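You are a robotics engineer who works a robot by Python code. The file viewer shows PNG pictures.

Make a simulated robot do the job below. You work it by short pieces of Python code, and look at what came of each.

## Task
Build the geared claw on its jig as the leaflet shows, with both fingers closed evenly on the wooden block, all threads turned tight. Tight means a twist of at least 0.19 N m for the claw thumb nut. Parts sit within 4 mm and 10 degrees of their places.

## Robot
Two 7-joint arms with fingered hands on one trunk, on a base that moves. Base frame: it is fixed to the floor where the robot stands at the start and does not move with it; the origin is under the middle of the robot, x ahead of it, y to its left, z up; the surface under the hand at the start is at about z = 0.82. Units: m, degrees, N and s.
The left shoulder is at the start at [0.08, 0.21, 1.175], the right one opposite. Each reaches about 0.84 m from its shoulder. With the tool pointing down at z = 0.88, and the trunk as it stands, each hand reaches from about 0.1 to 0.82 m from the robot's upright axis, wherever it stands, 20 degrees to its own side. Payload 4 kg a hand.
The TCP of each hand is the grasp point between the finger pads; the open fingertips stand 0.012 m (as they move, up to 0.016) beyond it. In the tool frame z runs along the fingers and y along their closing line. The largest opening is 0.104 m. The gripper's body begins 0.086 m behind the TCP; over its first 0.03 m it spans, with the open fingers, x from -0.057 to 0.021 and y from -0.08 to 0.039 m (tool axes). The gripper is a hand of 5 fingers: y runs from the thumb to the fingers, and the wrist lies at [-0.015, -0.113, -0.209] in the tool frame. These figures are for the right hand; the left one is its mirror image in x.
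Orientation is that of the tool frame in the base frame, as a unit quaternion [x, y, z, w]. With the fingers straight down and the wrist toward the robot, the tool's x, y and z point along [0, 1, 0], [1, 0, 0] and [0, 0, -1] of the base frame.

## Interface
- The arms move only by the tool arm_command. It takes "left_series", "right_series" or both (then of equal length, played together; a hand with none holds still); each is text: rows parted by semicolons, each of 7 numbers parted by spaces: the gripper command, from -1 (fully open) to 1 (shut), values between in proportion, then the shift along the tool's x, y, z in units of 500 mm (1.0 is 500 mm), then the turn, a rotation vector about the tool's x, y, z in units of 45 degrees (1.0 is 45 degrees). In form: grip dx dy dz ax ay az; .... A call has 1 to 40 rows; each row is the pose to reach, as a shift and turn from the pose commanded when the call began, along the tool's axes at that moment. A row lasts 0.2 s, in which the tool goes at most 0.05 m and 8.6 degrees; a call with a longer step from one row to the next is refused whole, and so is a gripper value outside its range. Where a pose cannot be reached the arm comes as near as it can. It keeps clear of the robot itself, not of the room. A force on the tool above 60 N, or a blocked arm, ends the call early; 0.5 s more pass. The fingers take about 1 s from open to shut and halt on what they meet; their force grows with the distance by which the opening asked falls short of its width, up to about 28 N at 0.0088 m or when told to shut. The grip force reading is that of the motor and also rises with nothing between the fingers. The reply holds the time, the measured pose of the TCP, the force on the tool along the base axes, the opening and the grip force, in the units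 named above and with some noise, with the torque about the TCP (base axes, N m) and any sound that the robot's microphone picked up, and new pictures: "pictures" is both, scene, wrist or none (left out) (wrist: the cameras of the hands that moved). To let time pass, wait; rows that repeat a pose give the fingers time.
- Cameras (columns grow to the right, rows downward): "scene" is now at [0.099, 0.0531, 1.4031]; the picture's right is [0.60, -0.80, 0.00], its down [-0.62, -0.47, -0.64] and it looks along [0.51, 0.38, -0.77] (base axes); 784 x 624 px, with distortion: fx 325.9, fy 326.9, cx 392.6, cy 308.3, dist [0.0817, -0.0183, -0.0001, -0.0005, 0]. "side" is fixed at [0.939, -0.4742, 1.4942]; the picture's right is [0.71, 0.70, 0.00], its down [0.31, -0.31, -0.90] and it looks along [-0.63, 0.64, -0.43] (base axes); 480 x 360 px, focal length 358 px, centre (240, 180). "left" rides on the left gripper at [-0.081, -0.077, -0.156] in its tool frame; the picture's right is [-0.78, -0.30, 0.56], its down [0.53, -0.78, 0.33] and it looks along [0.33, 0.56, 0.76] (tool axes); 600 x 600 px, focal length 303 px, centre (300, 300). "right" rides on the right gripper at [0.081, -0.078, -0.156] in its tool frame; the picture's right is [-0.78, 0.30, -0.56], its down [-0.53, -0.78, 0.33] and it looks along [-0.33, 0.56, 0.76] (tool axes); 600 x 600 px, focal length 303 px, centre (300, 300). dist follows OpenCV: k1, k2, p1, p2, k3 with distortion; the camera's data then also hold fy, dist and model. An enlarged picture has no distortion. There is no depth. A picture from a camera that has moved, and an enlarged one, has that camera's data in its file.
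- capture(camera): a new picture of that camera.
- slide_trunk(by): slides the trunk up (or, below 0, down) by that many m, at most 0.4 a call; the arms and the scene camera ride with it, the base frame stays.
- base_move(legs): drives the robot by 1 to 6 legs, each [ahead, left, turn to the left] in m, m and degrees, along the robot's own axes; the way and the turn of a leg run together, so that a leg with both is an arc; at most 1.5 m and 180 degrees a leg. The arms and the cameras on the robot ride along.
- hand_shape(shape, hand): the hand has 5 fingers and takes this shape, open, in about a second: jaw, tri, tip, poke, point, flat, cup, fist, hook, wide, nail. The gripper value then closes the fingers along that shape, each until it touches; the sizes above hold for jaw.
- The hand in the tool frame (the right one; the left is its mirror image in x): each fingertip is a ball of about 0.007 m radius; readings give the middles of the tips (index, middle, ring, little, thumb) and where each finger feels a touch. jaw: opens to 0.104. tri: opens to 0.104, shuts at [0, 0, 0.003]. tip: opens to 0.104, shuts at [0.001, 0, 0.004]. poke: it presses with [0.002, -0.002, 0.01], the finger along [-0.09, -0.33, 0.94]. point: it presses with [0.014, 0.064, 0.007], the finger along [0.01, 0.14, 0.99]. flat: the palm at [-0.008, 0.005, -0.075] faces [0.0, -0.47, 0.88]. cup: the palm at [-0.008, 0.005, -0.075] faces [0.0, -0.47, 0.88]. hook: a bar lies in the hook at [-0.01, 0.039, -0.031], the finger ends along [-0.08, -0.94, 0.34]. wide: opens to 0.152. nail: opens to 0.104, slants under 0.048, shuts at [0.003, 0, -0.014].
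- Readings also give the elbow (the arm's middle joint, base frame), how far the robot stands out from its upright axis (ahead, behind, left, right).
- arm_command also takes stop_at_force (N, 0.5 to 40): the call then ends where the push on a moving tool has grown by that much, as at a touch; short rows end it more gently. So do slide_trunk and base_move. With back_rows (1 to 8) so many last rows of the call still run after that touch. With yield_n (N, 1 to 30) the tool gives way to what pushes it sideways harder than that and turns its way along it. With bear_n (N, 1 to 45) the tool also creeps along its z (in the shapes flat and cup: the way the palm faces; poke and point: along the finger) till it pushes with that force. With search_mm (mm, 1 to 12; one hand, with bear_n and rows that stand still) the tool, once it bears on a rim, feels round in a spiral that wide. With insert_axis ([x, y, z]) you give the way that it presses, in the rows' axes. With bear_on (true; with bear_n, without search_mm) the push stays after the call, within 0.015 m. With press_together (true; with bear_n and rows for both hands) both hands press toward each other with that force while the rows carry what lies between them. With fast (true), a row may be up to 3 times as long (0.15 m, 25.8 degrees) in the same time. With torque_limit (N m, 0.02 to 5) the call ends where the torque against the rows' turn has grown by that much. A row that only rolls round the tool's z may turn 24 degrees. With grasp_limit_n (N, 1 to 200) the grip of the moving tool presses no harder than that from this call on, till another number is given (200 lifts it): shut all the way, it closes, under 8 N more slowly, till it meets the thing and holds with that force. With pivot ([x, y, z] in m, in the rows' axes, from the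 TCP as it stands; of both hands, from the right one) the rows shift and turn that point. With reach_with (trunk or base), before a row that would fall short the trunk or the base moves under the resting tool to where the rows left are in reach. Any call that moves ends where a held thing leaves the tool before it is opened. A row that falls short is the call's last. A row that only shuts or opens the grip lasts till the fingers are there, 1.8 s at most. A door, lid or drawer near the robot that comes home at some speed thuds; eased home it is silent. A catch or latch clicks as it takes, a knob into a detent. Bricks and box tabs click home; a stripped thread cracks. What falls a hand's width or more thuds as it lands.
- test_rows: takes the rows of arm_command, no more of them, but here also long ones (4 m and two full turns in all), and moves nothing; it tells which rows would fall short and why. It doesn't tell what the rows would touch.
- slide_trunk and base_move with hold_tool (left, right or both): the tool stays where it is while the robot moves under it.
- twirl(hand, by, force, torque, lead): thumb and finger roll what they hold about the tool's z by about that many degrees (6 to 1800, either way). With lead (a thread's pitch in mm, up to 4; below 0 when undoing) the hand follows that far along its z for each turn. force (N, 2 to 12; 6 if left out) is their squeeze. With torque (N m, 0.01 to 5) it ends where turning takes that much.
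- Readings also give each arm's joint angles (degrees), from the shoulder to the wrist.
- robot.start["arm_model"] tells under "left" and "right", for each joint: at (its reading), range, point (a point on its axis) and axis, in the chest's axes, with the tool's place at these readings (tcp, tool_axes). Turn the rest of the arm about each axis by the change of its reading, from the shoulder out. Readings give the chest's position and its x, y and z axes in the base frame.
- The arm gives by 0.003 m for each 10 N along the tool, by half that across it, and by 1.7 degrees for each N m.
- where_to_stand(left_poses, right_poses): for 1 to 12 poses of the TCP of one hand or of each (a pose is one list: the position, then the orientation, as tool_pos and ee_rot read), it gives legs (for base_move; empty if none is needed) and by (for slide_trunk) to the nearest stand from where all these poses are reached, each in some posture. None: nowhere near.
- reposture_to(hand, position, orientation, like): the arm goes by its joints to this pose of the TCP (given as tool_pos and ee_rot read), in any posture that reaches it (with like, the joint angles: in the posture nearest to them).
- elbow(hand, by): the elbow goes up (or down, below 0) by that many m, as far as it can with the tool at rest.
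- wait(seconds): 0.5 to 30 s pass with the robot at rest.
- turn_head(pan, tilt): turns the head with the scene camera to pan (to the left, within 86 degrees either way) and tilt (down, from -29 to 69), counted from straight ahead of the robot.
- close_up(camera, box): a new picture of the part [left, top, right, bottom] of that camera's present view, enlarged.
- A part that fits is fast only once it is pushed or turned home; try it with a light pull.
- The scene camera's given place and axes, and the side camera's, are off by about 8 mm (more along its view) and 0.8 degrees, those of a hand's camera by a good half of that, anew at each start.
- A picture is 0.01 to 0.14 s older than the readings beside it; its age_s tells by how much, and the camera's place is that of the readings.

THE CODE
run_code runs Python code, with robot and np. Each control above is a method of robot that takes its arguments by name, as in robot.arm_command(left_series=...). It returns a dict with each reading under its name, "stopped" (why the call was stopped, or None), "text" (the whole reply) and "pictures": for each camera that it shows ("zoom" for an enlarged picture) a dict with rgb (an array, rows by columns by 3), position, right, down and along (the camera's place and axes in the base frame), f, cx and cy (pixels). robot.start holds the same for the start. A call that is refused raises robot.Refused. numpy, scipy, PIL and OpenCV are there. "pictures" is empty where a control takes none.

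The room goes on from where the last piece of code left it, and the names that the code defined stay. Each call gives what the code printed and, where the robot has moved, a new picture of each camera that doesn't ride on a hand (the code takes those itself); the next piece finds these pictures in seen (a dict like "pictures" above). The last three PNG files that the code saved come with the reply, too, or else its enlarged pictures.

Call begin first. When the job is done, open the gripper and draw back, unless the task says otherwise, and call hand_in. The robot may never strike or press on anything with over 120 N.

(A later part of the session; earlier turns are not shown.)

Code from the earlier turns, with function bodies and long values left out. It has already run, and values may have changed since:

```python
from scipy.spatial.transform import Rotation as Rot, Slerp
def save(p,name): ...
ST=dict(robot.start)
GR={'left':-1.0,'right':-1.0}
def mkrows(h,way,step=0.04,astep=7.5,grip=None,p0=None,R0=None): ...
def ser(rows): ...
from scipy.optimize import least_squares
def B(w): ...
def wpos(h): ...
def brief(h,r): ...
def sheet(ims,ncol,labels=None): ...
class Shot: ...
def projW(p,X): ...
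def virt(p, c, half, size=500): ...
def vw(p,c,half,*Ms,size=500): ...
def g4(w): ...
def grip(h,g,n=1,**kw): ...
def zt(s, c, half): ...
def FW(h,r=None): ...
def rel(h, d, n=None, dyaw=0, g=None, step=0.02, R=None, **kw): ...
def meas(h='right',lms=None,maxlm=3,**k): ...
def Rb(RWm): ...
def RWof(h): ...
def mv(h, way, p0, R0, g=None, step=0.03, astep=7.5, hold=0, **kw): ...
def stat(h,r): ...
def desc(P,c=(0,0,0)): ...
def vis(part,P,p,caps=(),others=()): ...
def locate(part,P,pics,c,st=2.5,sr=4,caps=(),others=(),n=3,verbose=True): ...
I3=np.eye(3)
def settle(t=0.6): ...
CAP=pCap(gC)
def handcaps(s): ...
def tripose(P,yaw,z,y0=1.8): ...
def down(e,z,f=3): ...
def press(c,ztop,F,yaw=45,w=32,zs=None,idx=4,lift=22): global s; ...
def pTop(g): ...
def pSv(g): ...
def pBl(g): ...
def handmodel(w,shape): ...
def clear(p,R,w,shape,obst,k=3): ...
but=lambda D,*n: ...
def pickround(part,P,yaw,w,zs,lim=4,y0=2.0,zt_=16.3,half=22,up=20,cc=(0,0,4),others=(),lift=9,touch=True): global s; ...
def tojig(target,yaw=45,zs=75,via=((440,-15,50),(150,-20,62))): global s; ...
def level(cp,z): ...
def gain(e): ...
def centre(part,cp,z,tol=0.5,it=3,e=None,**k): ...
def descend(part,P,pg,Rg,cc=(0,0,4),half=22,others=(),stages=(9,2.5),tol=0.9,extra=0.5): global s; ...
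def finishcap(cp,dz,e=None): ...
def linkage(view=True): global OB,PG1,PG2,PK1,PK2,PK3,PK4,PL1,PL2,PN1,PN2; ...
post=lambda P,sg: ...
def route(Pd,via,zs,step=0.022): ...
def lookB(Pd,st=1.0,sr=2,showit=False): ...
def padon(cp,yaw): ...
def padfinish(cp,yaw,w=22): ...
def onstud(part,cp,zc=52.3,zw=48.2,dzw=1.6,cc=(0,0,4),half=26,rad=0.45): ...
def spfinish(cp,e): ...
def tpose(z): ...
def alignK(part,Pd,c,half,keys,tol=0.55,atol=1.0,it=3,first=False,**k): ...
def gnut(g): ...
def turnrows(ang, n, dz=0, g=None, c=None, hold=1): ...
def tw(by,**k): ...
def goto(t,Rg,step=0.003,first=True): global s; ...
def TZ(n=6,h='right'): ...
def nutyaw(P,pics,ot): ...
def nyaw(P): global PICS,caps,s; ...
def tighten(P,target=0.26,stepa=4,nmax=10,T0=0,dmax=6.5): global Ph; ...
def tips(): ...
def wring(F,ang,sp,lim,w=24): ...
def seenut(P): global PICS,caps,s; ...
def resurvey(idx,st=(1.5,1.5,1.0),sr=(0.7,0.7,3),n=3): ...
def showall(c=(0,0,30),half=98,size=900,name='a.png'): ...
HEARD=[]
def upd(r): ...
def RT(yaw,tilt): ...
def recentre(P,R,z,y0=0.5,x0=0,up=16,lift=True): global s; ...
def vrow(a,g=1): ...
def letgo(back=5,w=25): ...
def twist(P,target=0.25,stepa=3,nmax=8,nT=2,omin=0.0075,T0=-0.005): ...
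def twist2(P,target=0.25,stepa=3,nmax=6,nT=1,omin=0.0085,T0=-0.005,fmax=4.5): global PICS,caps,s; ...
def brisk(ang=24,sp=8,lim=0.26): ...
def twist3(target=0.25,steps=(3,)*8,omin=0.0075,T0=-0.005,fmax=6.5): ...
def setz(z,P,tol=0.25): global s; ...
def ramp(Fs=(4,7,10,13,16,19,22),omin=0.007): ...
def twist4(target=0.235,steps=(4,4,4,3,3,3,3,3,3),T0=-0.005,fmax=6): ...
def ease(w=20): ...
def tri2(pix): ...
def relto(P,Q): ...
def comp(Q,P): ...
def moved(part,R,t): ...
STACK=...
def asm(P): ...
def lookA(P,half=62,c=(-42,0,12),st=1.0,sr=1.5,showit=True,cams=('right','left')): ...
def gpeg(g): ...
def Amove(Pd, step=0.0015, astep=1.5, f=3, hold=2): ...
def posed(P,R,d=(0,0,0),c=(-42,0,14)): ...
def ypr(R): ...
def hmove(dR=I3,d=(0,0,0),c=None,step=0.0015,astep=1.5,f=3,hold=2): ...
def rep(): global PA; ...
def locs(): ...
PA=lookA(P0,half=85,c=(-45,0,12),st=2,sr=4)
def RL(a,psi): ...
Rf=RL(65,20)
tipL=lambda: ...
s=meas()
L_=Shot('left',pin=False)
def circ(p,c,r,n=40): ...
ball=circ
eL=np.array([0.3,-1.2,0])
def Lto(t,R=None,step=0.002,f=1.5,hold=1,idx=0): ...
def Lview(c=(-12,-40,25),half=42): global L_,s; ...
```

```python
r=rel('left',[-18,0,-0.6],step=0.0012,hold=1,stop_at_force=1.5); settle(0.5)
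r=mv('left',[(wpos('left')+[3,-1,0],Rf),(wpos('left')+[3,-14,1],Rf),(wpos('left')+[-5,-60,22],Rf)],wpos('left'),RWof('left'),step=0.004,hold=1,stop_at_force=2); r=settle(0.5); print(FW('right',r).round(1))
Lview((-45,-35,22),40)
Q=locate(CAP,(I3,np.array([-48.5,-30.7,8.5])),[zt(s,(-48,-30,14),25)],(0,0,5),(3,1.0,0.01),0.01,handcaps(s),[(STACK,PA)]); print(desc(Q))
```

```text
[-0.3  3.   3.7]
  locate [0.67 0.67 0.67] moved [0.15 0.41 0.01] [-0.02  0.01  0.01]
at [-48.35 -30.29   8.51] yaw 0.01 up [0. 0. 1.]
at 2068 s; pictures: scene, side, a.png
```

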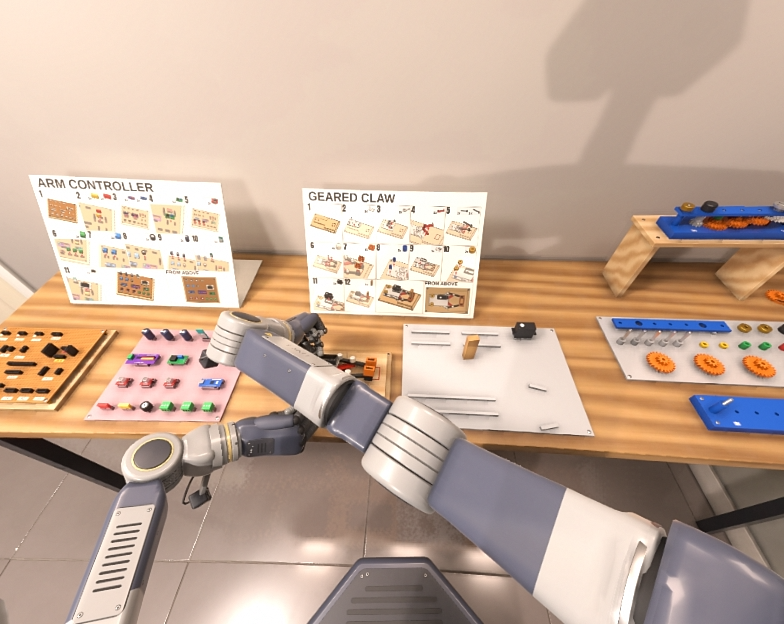

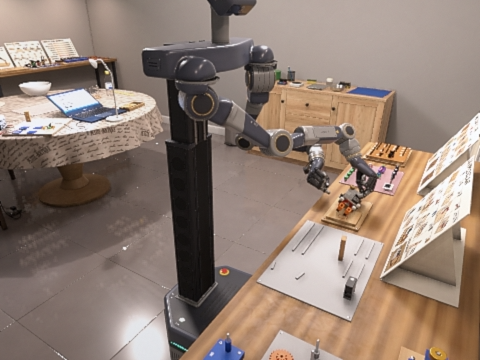

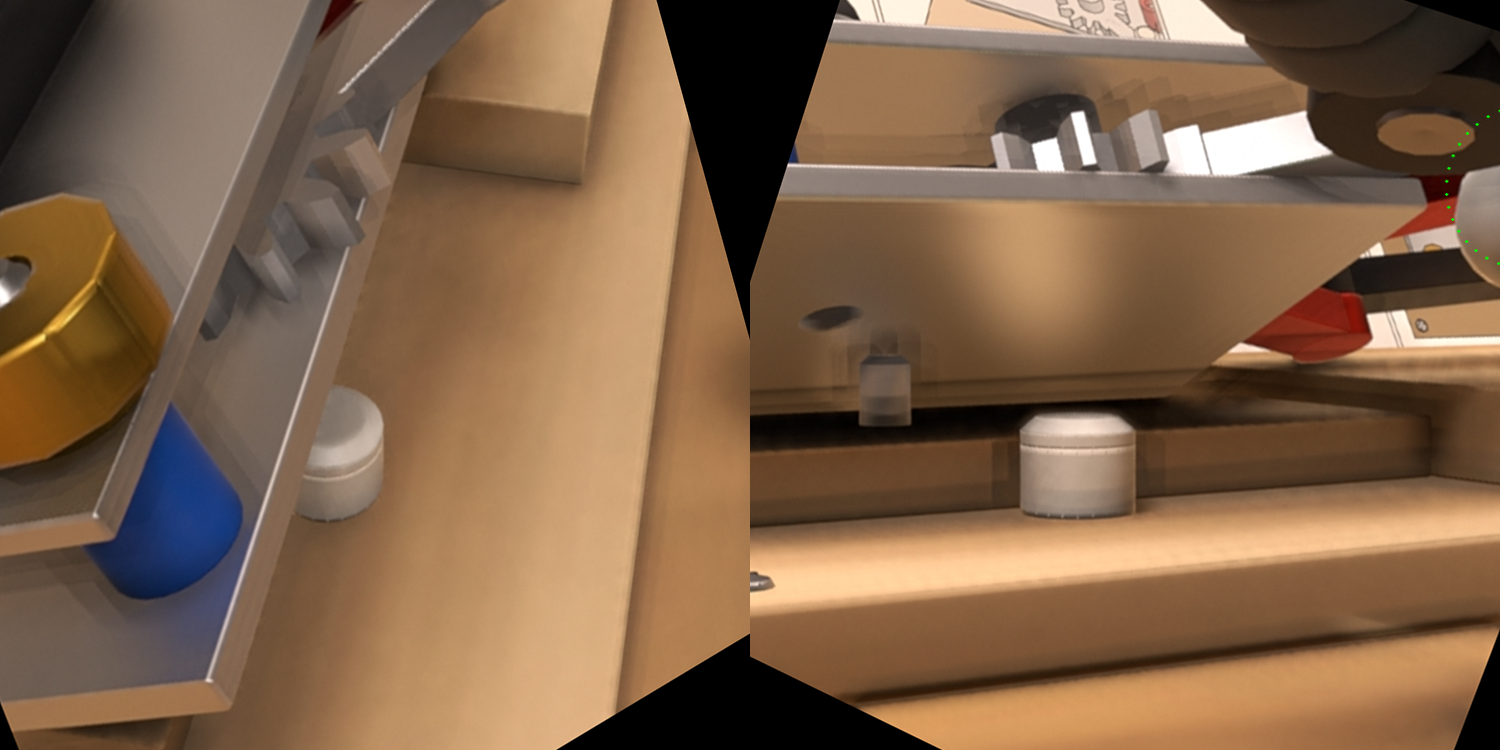

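```python
PC4=Q; Rp=RL(63,0)
rows=mkrows('left',[(B((-48,-110,50)),Rb(Rp)),(B((-48,-36,18)),Rb(Rp))],0.02,5,-1); print(robot.test_rows(left_series=ser(rows))['text'][:200])
r=mv('left',[((-48,-112,52),Rp)],wpos('left'),RWof('left'),step=0.008,astep=4,hold=1,stop_at_force=3); brief('left',r); print(ST['left_joint angles'])
r=upd(robot.hand_shape(shape='tip',hand='left')); GR['left']=-1
r=grip('left',g4(21),5,grasp_limit_n=3); settle(0.5); print((np.array(ST['left_fingertips'])*1000).round(1),ST['left_opening'])
midL=lambda: np.mean(np.array(ST['left_fingertips'])[[0,4]],0)*1000
def Lmid(t,R,step=0.002,f=1.5):
    p=np.array(t,float)-eL-R@midL(); r=mv('left',[(p,R)],wposm('left'),RWof('left'),step=step,hold=1,stop_at_force=f); r2=settle(0.5)
    print('  mid',(wposm('left')+eL+RWof('left')@midL()).round(1),'F',FW('left',r2).round(1),r2.get('left_touch'),'| R',FW('right',r2).round(1))
def wposm(h,n=4):
    ps=[wpos(h)]
    for i in range(n-1): upd(robot.wait(seconds=0.5)); ps.append(wpos(h))
    return np.mean(ps,0)
def Lview(c,half):
    global s,L_
    s=meas(); L_=Shot('left',pin=False); ps=[zt(s,c,half+3),zt(L_,c,half+3)]; f=np.array(ST['left_fingertips'])*1000
    save(sheet([vw(p_,c,half,np.vstack([ball(p_,wpos('left')+eL+RWof('left')@f[i],7) for i in (0,4)]+[vis(CAP,PC4,p_)]),size=750) for p_ in ps],2),'a.png')
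Lmid((-48.3,-52,22),Rp,step=0.004); Lview((-48,-42,22),40)
```

```text
every row is in reach
left fingertips at the last pose, as now bent (base frame): [[0.378, 0.652, 0.836], [0.339, 0.646, 0.868], [0.338, 0.65, 0.886], [0.337, 0.652, 0.901], [0.338, 0.646, 0.852]]
left t=2073 W [ -47.8 -112.8   51.8] yaw -89.9 z [ 0.001  0.892 -0.452] F [0.2 0.6 0.8] T [ 0.02 -0.   -0.03] open 0.0 gf 0.1 | stop: None
[-30.3, -33.6, 31.7, 109.7, 86.4, -42.8, -154.0]
[[  0.4  17.8   3.8]
 [  9.2  -4.2 -46.7]
 [ 25.2  -6.7 -55.4]
 [ 36.4  -8.2 -62. ]
 [  0.  -18.1   2.9]] 0.0204
  mid [-48.2 -54.5  22.3] F [0.4 0.1 0.2] None | R [-0.2  3.   3.6]
at 2085 s; pictures: scene, side, a.png
```

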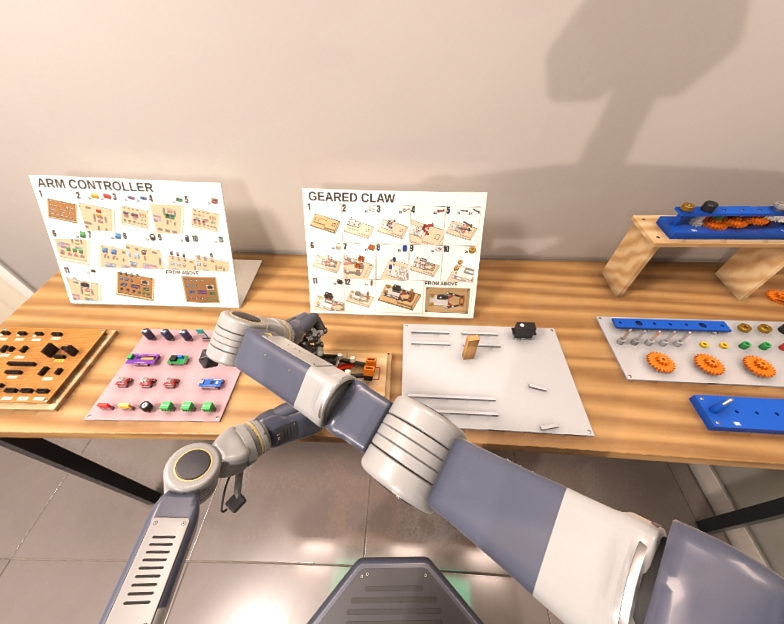

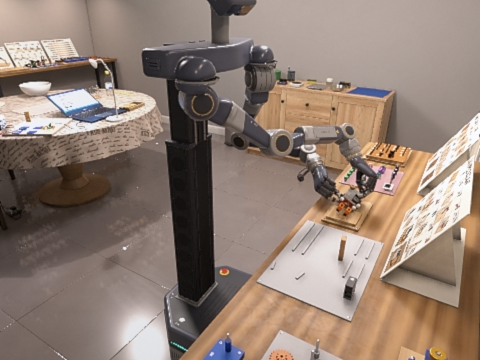

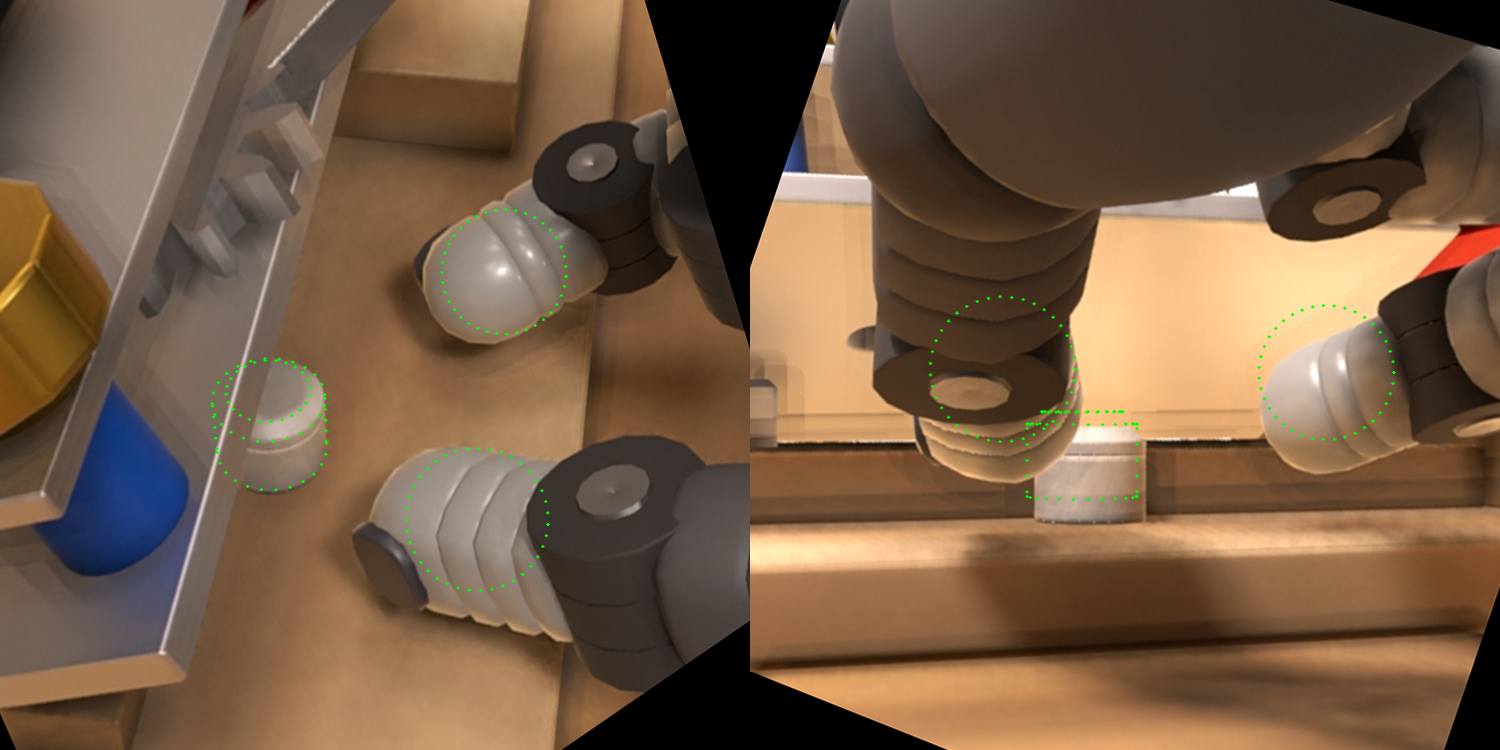

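```python
r=rel('left',[0,6,-2],step=0.002,hold=1,stop_at_force=1.5); settle(0.5)
r=rel('left',[0,0,-5],step=0.0005,hold=1,stop_at_force=1.2); stat('left',r); r=settle(0.5); stat('left',r)
r=rel('left',[0,0,1.0],n=1,hold=2); r=settle(0.5); stat('left',r)
Lview((-48,-38,20),34)
```

```text
F [-0.9  1.3  2.9] T [-0.09  0.01  0.02] open 0.0201 gf 0.1 touch [(0, [-5.9, 18.1, 6.6]), (4, [-5.7, -19.5, 8.6])] z [-48.  -48.7  16.2] 
  F [-0.2 -0.3  3.8] T [ 0.18 -0.11 -0.03] open 0.0235 gf 2.1 touch [(0, [-3.3, 19.6, 11.9]), (4, [-5.9, -18.6, 7.3])] z [-47.8 -48.7  16.1] 
  F [-0.1  0.1  3.3] T [ 0.15 -0.06  0.04] open 0.0187 gf 0.0 touch [(0, [-2.6, 19.6, 12.8])] z [-47.3 -48.5  16.1]
at 2095 s; pictures: scene, side, a.png
```

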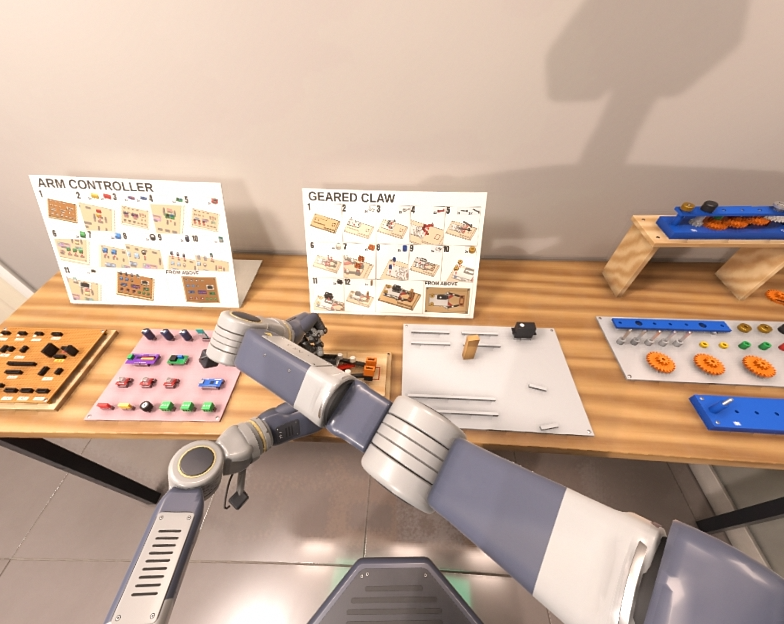

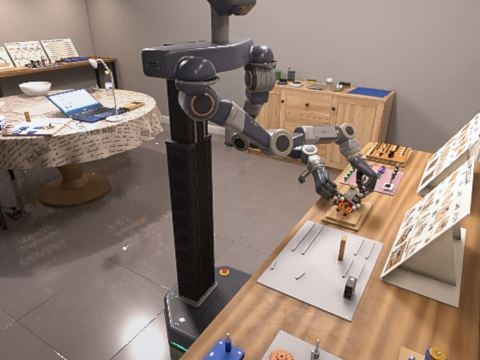

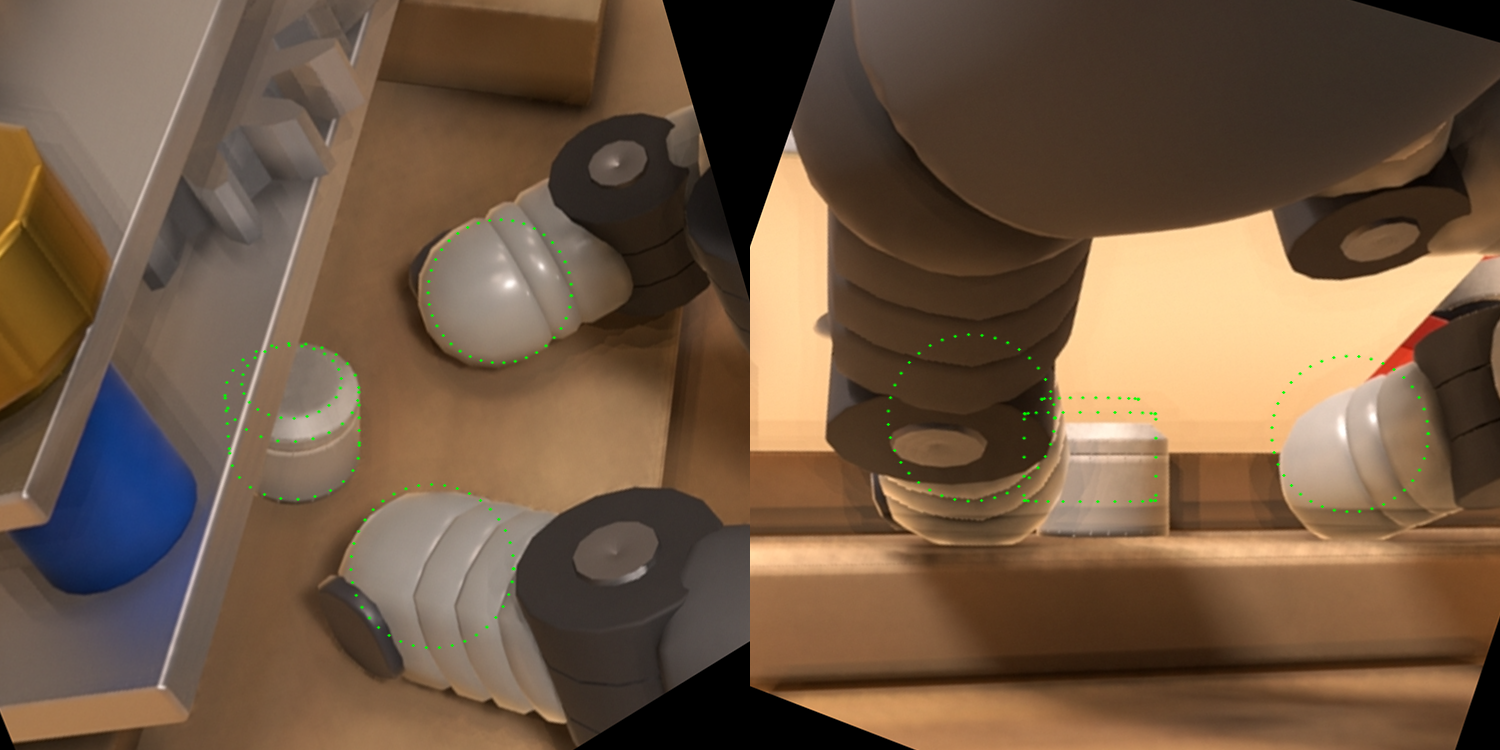

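```python
for i in range(4):
    r=rel('left',[0,0,1.0],n=1,hold=2); r=settle(0.6); stat('left',r)
    if FW('left',r)[2]<0.5 and not any(r.get('left_touch') or []): break
r=rel('left',[0,9,0],step=0.0012,hold=1,stop_at_force=1.2); stat('left',r); r=settle(0.5); stat('left',r)
Lview((-48,-34,18),28)
```

```text
F [0.5 0.7 3. ] T [0.   0.06 0.  ] open 0.0245 gf 0.1 touch [(4, [-4.0, -20.9, 10.3])] z [-47.5 -48.3  16.1] 
  F [-0.4 -0.2  0.6] T [0.02 0.01 0.02] open 0.0232 gf 0.0 touch [] z [-48.3 -47.   16.8] 
  F [-0.2  0.1 -0.2] T [-0.01  0.02  0.  ] open 0.0237 gf 0.0 touch [] z [-48.9 -49.4  18.2] 
  F [-0.   0.3 -0.3] T [-0.03 -0.    0.01] open 0.0237 gf 0.2 touch [] z [-47.3 -39.9  17.7] 
  F [-0.1 -0.1 -0.3] T [-0.   -0.01  0.  ] open 0.0237 gf 0.1 touch [] z [-47.3 -40.   17.7]
at 2106 s; pictures: scene, side, a.png
```

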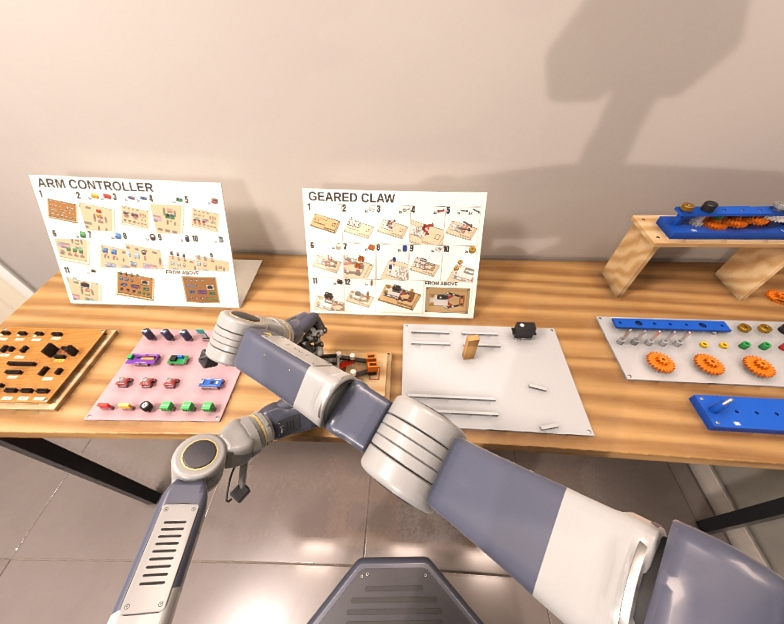

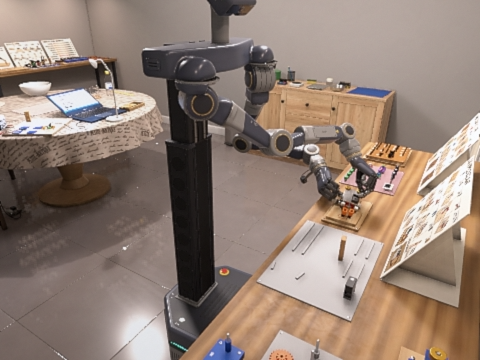

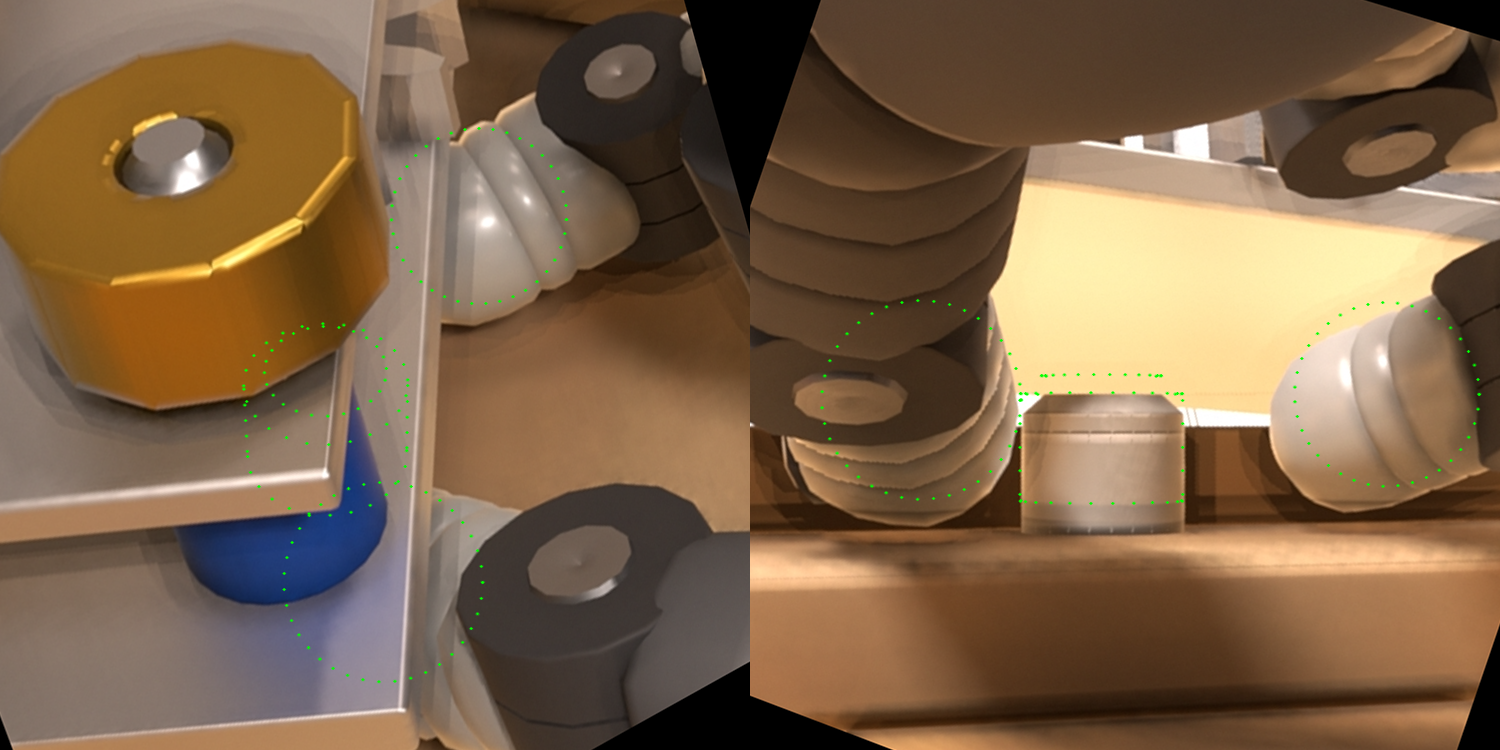

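```python
r=settle(0.6); stat('right',r); stat('left',r); print(tips(),ST.get('chest'),[ (k,ST[k]) for k in ST if 'trunk' in k or 'chest' in k])
s=meas(); L_=Shot('left',pin=False); print(s.p.round(1),ypr(s.Rt),[o[0] for o in s.ob])
c=(-30,0,28)
save(sheet([vw(zt(s,c,95),c,92,size=750), vw(zt(L_,c,95),c,92,size=750)],2),'a.png')
z=robot.close_up(camera='side',box=[315,175,385,230])['pictures']['zoom']; save(z,'b.png'); print(HEARD)
```

```text
F [0.2 0.8 2.5] T [-0.03 -0.   -0.02] open 0.0 gf 9.6 touch [(1, [-6.3, -1.4, 1.5])] z [-54.   27.1  54.1] 
  F [-0.4  0.3 -0.4] T [-0.01 -0.02 -0.01] open 0.0237 gf 0.1 touch [] z [-47.1 -40.2  18. ] 
[[9.2, -0.6, 2.8], [-10.1, -4.4, -1.3], [0.9, 6.5, -1.4]] None [('trunk travel left (down, up)', [-0.626, 0.214]), ('chest position', [-0.0266, 0.367, 1.2523]), ('chest axes', [[0.9587, 0.2843, -0.0018], [-0.2843, 0.9587, -0.0012], [0.0013, 0.0017, 1.0]])]
[-54.1  27.   53. ] [-170.8   24.1 -176.8] ['jBL', 'jTL', 'rBR']
[]
at 2111 s; pictures: scene, side, a.png, b.png
```

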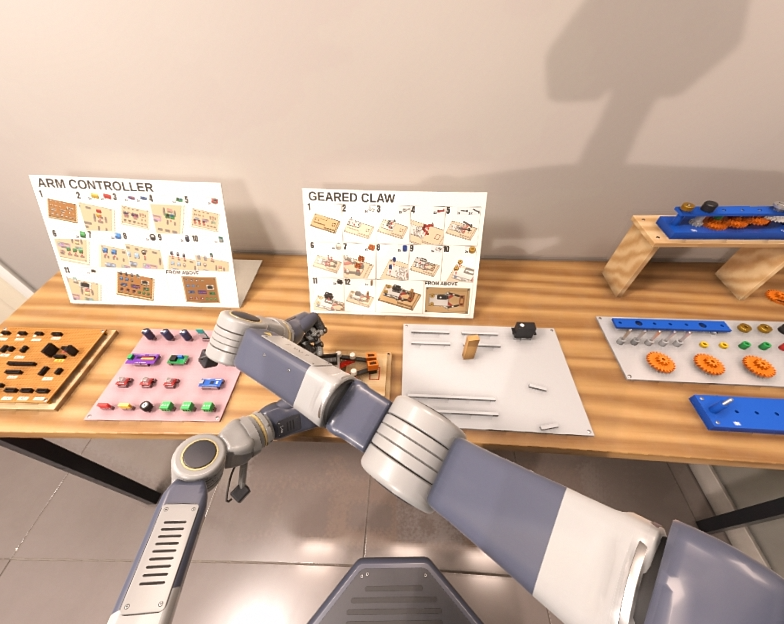

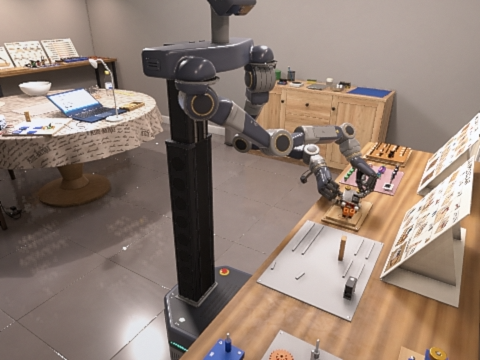

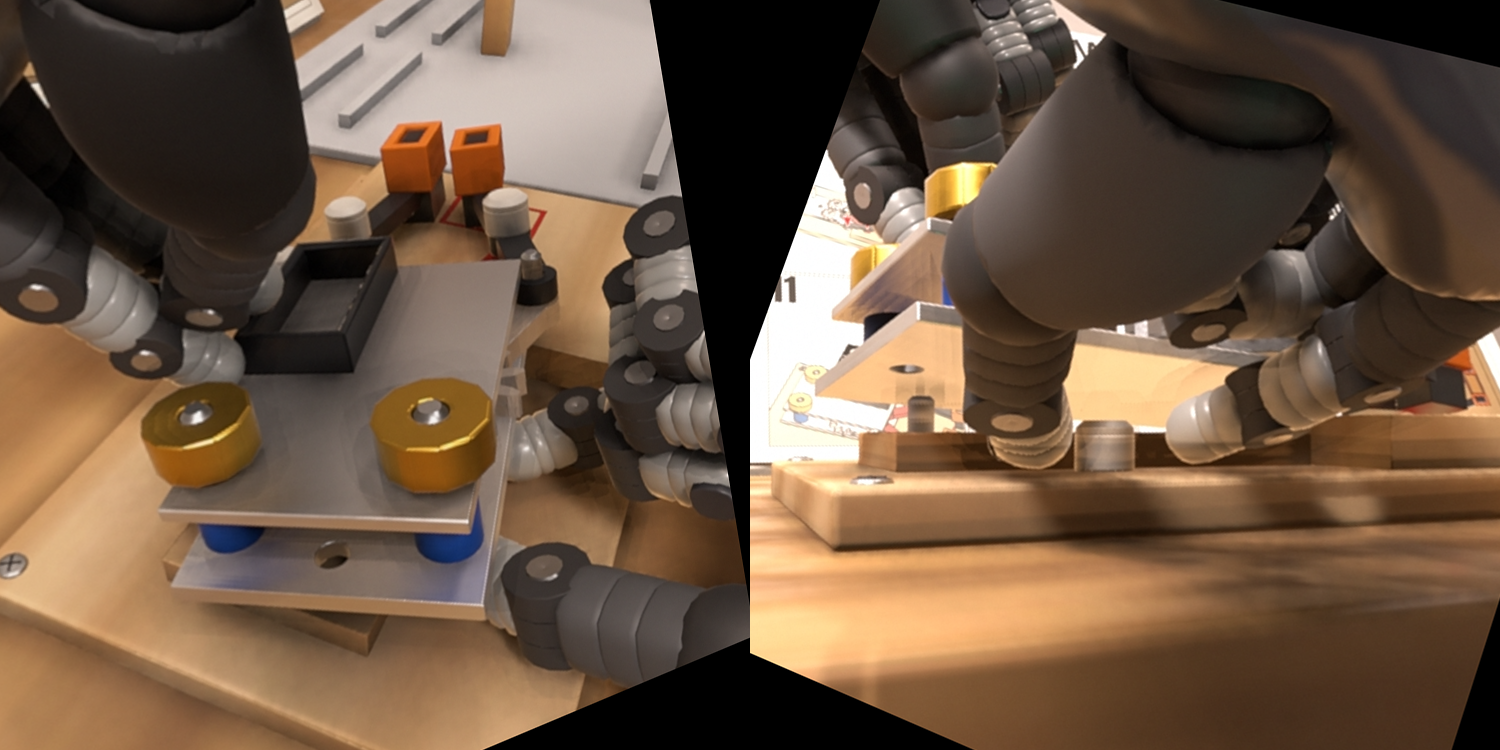

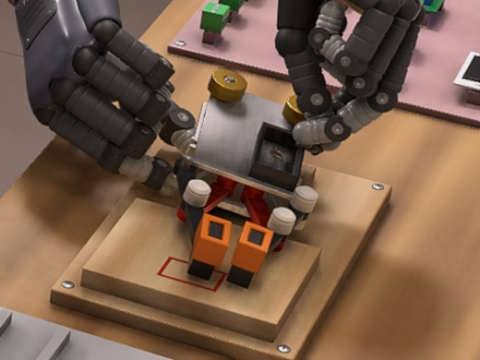

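```python
vR=virt(zt(s,c,95),c,92,750)
# PnP-like start from the right picture only
Xl=np.array([(-90,-30,0),(-90,30,0),(-87.6,-28,17.2),(-87.6,28.6,17.2),(4.2,-28,17.2),(-45.2,2.5,27),(0.6,2.5,27)],float)
uv=np.array([(486,606),(175,587),(471,519),(162,509),(518,261),(350,341),(391,238)],float)
def res(x):
    R=Rot.from_rotvec(np.radians(x[3:])).as_matrix(); return (projW(vR,Xl@R.T+x[:3])[0]-uv).ravel()
o=least_squares(res,np.r_[-10,-5,22,0,5,0]); print(o.x.round(1),np.abs(o.fun).max().round(1))
P0=(Rot.from_rotvec(np.radians(o.x[3:])).as_matrix(),o.x[:3]); caps=handcaps(s); PICS=[zt(s,(-50,0,35),75)]
PA=locate(STACK,P0,PICS,(-45,0,12),1.5,2,caps); print(desc(PA),ypr(PA[0]))
print([(PA[0]@np.array(q)+PA[1]).round(1) for q in ((-90,-30,-3.5),(-90,30,-3.5),(8,30,-3.5),(8,-30,-3.5),(-80,0,-3.5),(-56,0,-3.5),(73,10,0),(73,-10,0))]); locs()
print([ (PA[0].T@(np.r_[q[:2],24]-PA[1])).round(1) for q in [(-79.76,0.27),(-55.79,0.04)]])
save(sheet([vw(p_,(-50,0,35),70,vis(STACK,PA,p_,caps),size=750) for p_ in (PICS[0],zt(L_,(-50,0,35),75))],2),'a.png')
```

```text
[ -6.1  -1.7  25.1 -11.    2.9  10.4] 4.1
  locate [0.38 0.37 0.37] moved [-0.98  0.18  1.35] [-0.62 -0.33  0.13]
at [-7.06 -1.61 26.68] yaw 10.19 up [0.027 0.205 0.978] [ 10.2   3.7 -11.4]
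[array([-90. , -47.1,  34.9]), array([-101.1,   10.7,   23.1]), array([-4.9, 28. , 16.8]), array([  6.3, -29.8,  28.6]), array([-85.7, -16.5,  28.4]), array([-62.2, -12.2,  26.8]), array([62.8, 20.9, 20. ]), array([66.5,  1.7, 24. ])]
   tips local [[-49.7, 31.8, 23.7], [-34.7, 25.5, 35.5], [-44.0, 37.5, 32.2]] gf 9.6 open 0.0
[array([-70.9,  15.9,  -4.2]), array([-47.4,  11.2,  -3.6])]
at 2117 s; pictures: a.png
```

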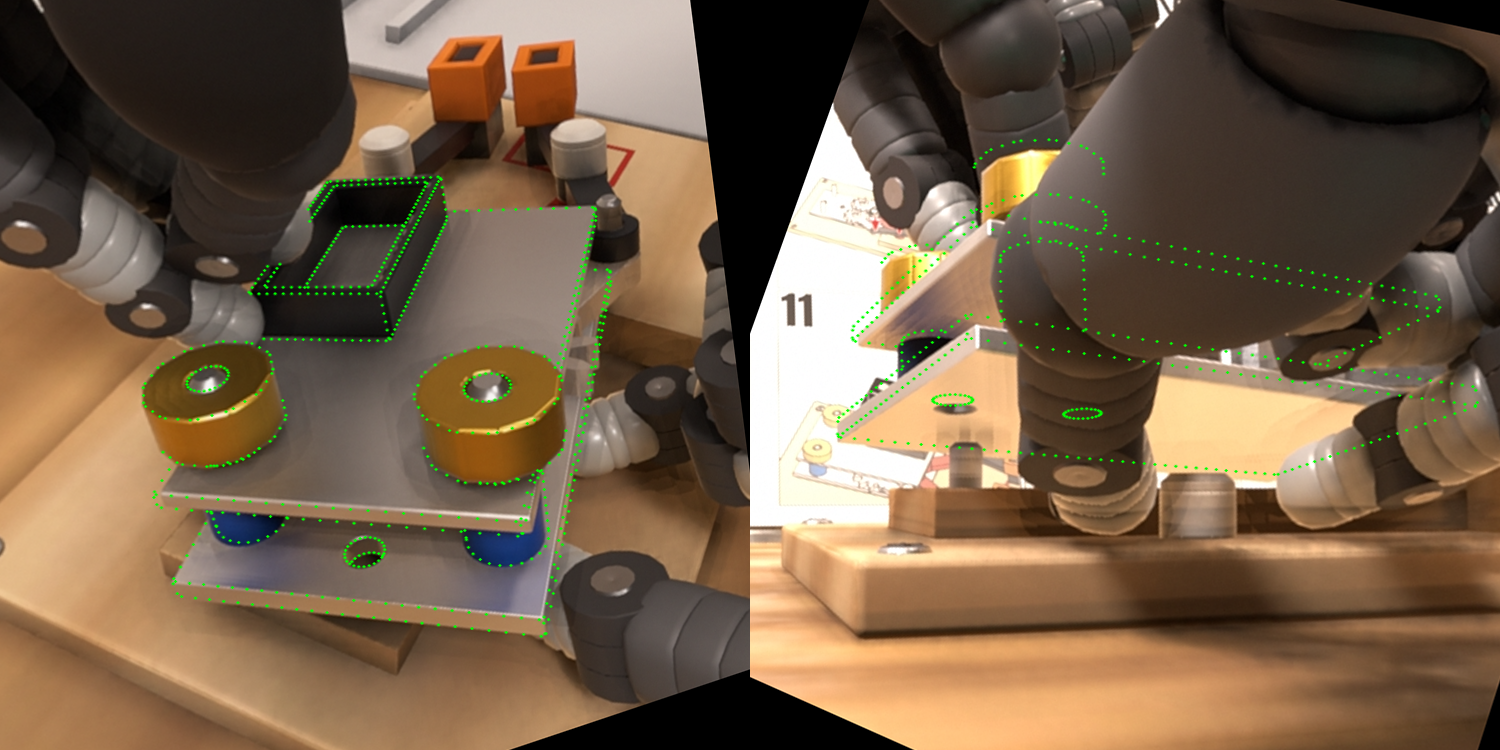

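```python
r=rel('left',[-0.8,4.5,-0.3],step=0.0006,hold=1,stop_at_force=1.0); stat('left',r); r=settle(0.5); stat('left',r); stat('right',r)
L_=Shot('left',pin=False); im1=vw(zt(L_,(-48,-32,18),30),(-48,-32,18),28,size=600)
r=grip('left',1,1,grasp_limit_n=3); r=grip('left',1,2); stat('left',r); print((np.array(ST['left_fingertips'])*1000).round(1)[[0,4]])
L_=Shot('left',pin=False); im2=vw(zt(L_,(-48,-32,18),30),(-48,-32,18),28,size=600); save(sheet([im1,im2],2),'a.png')
```

```text
F [-0.7  0.5  0.7] T [-0.   -0.01  0.  ] open 0.0237 gf 0.2 touch [] z [-48.3 -36.2  18. ] 
  F [ 0.2 -0.4  0.1] T [ 0.    0.   -0.01] open 0.0237 gf 0.1 touch [] z [-48.1 -36.2  18. ] 
  F [0.7 0.8 2.4] T [-0.02  0.03 -0.02] open 0.0 gf 10.3 touch [(1, [-6.6, -0.2, 2.2])] z [-54.   26.9  54.1] 
  F [-0.7 -9.3  3.9] T [0.06 0.05 0.13] open 0.0 gf 2.8 touch [(0, [-1.4, 2.0, 6.6]), (4, [0.8, -6.0, 9.4])] z [-48.1 -40.7  19.4] 
[[-1.5  1.9  3.8]
 [ 1.6 -4.7  2.2]]
at 2125 s; pictures: scene, side, a.png
```

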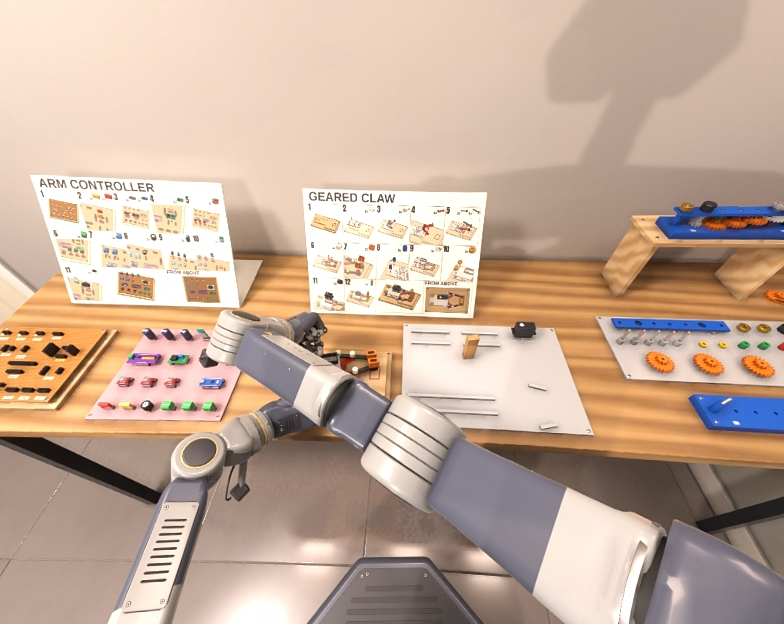

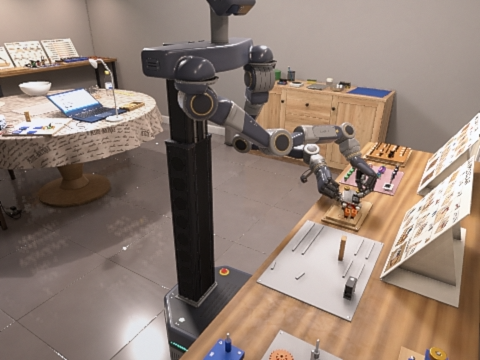

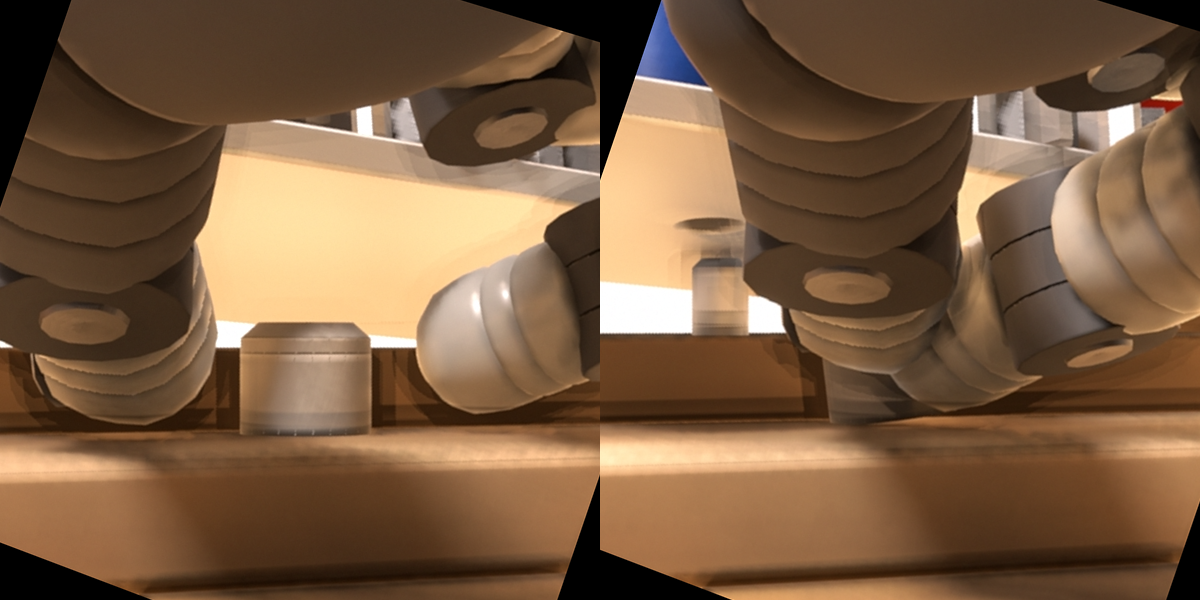

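```python
r=rel('left',[0,-4,0],n=2,hold=1); stat('left',r)
r=grip('left',g4(19),4); r=settle(0.5); stat('left',r); print((np.array(ST['left_fingertips'])*1000).round(1)[[0,4]])
L_=Shot('left',pin=False); im1=vw(zt(L_,(-48,-32,18),30),(-48,-32,18),28,size=600)
r=rel('left',[0,9,-0.2],step=0.0006,hold=1,stop_at_force=1.3); stat('left',r); r=settle(0.5); stat('left',r); stat('right',r)
L_=Shot('left',pin=False); im2=vw(zt(L_,(-48,-32,18),30),(-48,-32,18),28,size=600); s=meas(); save(sheet([im1,im2,vw(zt(s,(-55,-32,30),50),(-55,-32,30),48,size=600)],3),'a.png')
```

```text
F [ 0.3 -3.7  0.6] T [0.05 0.07 0.04] open 0.0 gf 2.8 touch [] z [-49.2 -41.1  18. ] 
  F [-0.2  0.1 -0.1] T [ 0.   -0.03 -0.01] open 0.0192 gf 0.0 touch [] z [-47.1 -38.9  19.1] 
[[  0.2  16.    3.5]
 [  0.2 -17.2   3.6]]
  F [ 0.4 -0.9  0.5] T [0.02 0.04 0.  ] open 0.0196 gf 0.0 touch [] z [-48.5 -34.7  17.7] stopped in row 11 (left hand): the force on the tool changed by as much as was asked; the commanded pose now lies on the row's line, as far along as the tool got
  F [ 0.1 -0.3  0.3] T [0.02 0.01 0.  ] open 0.0196 gf 0.0 touch [] z [-50.8 -33.8  17.5] 
  F [0.6 0.6 1.8] T [-0.03 -0.02 -0.05] open 0.0 gf 9.7 touch [(1, [-6.2, -1.4, 3.4])] z [-54.1  27.8  53.3]
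at 2135 s; pictures: scene, side, a.png
```

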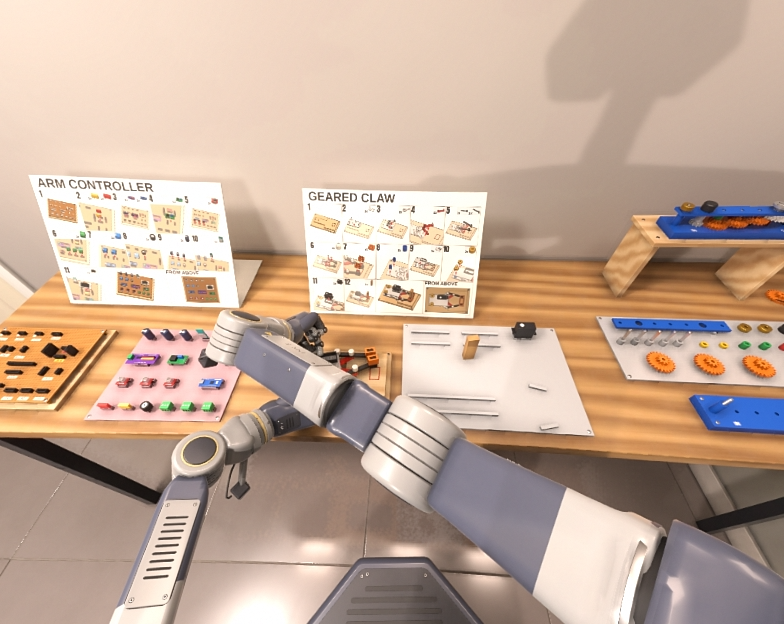

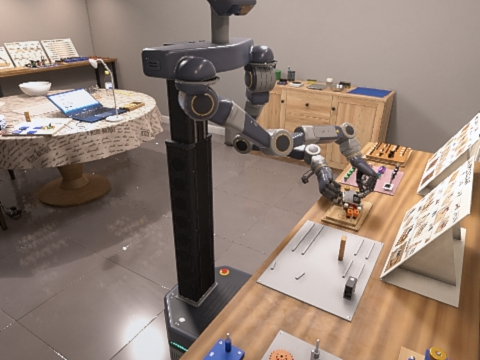

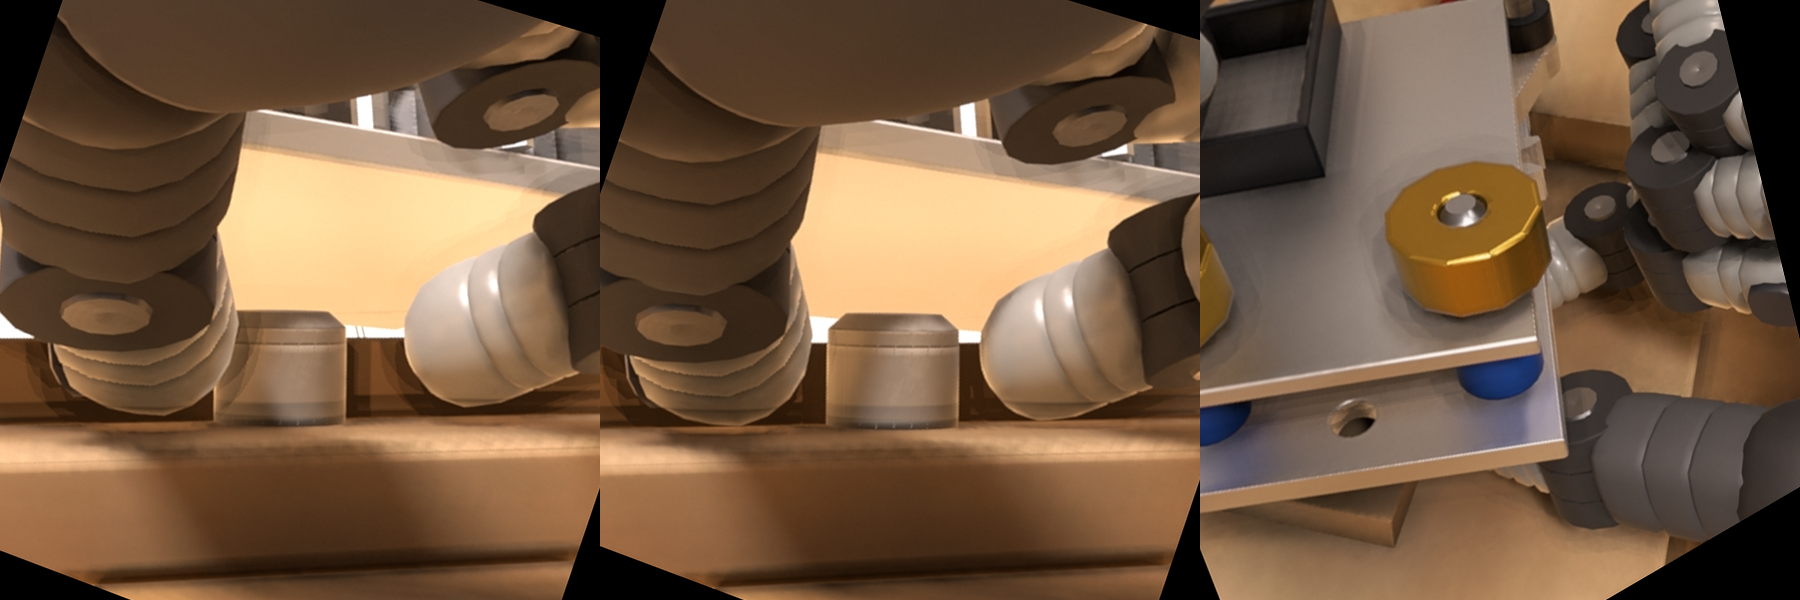

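```python
r=rel('left',[0,1.0,0],n=1,hold=2); stat('left',r)
r=grip('left',g4(9.5),5,grasp_limit_n=3); stat('left',r); print((np.array(ST['left_fingertips'])*1000).round(1)[[0,4]])
L_=Shot('left',pin=False); im1=vw(zt(L_,(-48,-32,18),30),(-48,-32,18),28,size=600)
r=rel('left',[0,-6,0],step=0.001,hold=1); stat('left',r); print((np.array(ST['left_fingertips'])*1000).round(1)[[0,4]])
L_=Shot('left',pin=False); im2=vw(zt(L_,(-48,-36,18),30),(-48,-36,18),28,size=600); save(sheet([im1,im2],2),'a.png')
```

```text
F [-0.2 -2.6 -0.4] T [ 0.   -0.03  0.08] open 0.0173 gf 0.1 touch [(4, [3.6, -18.9, 12.4])] z [-49.9 -36.1  18.9] 
  F [ 0.2 -2.9  0.1] T [ 0.07 -0.01  0.08] open 0.0128 gf 2.6 touch [(4, [7.1, -22.5, -19.3])] z [-49.9 -36.1  18.7] 
[[ -2.3  11.1   3.2]
 [ -0.8 -11.4   2.7]]
  F [-0.4 -1.7  0.1] T [ 0.01 -0.03  0.01] open 0.0127 gf 3.5 touch [(4, [6.1, -21.8, -14.1])] z [-48.  -40.8  18.6] 
[[-2.   9.7  2.8]
 [-0.7 -8.6  2.2]]
at 2142 s; pictures: scene, side, a.png
```

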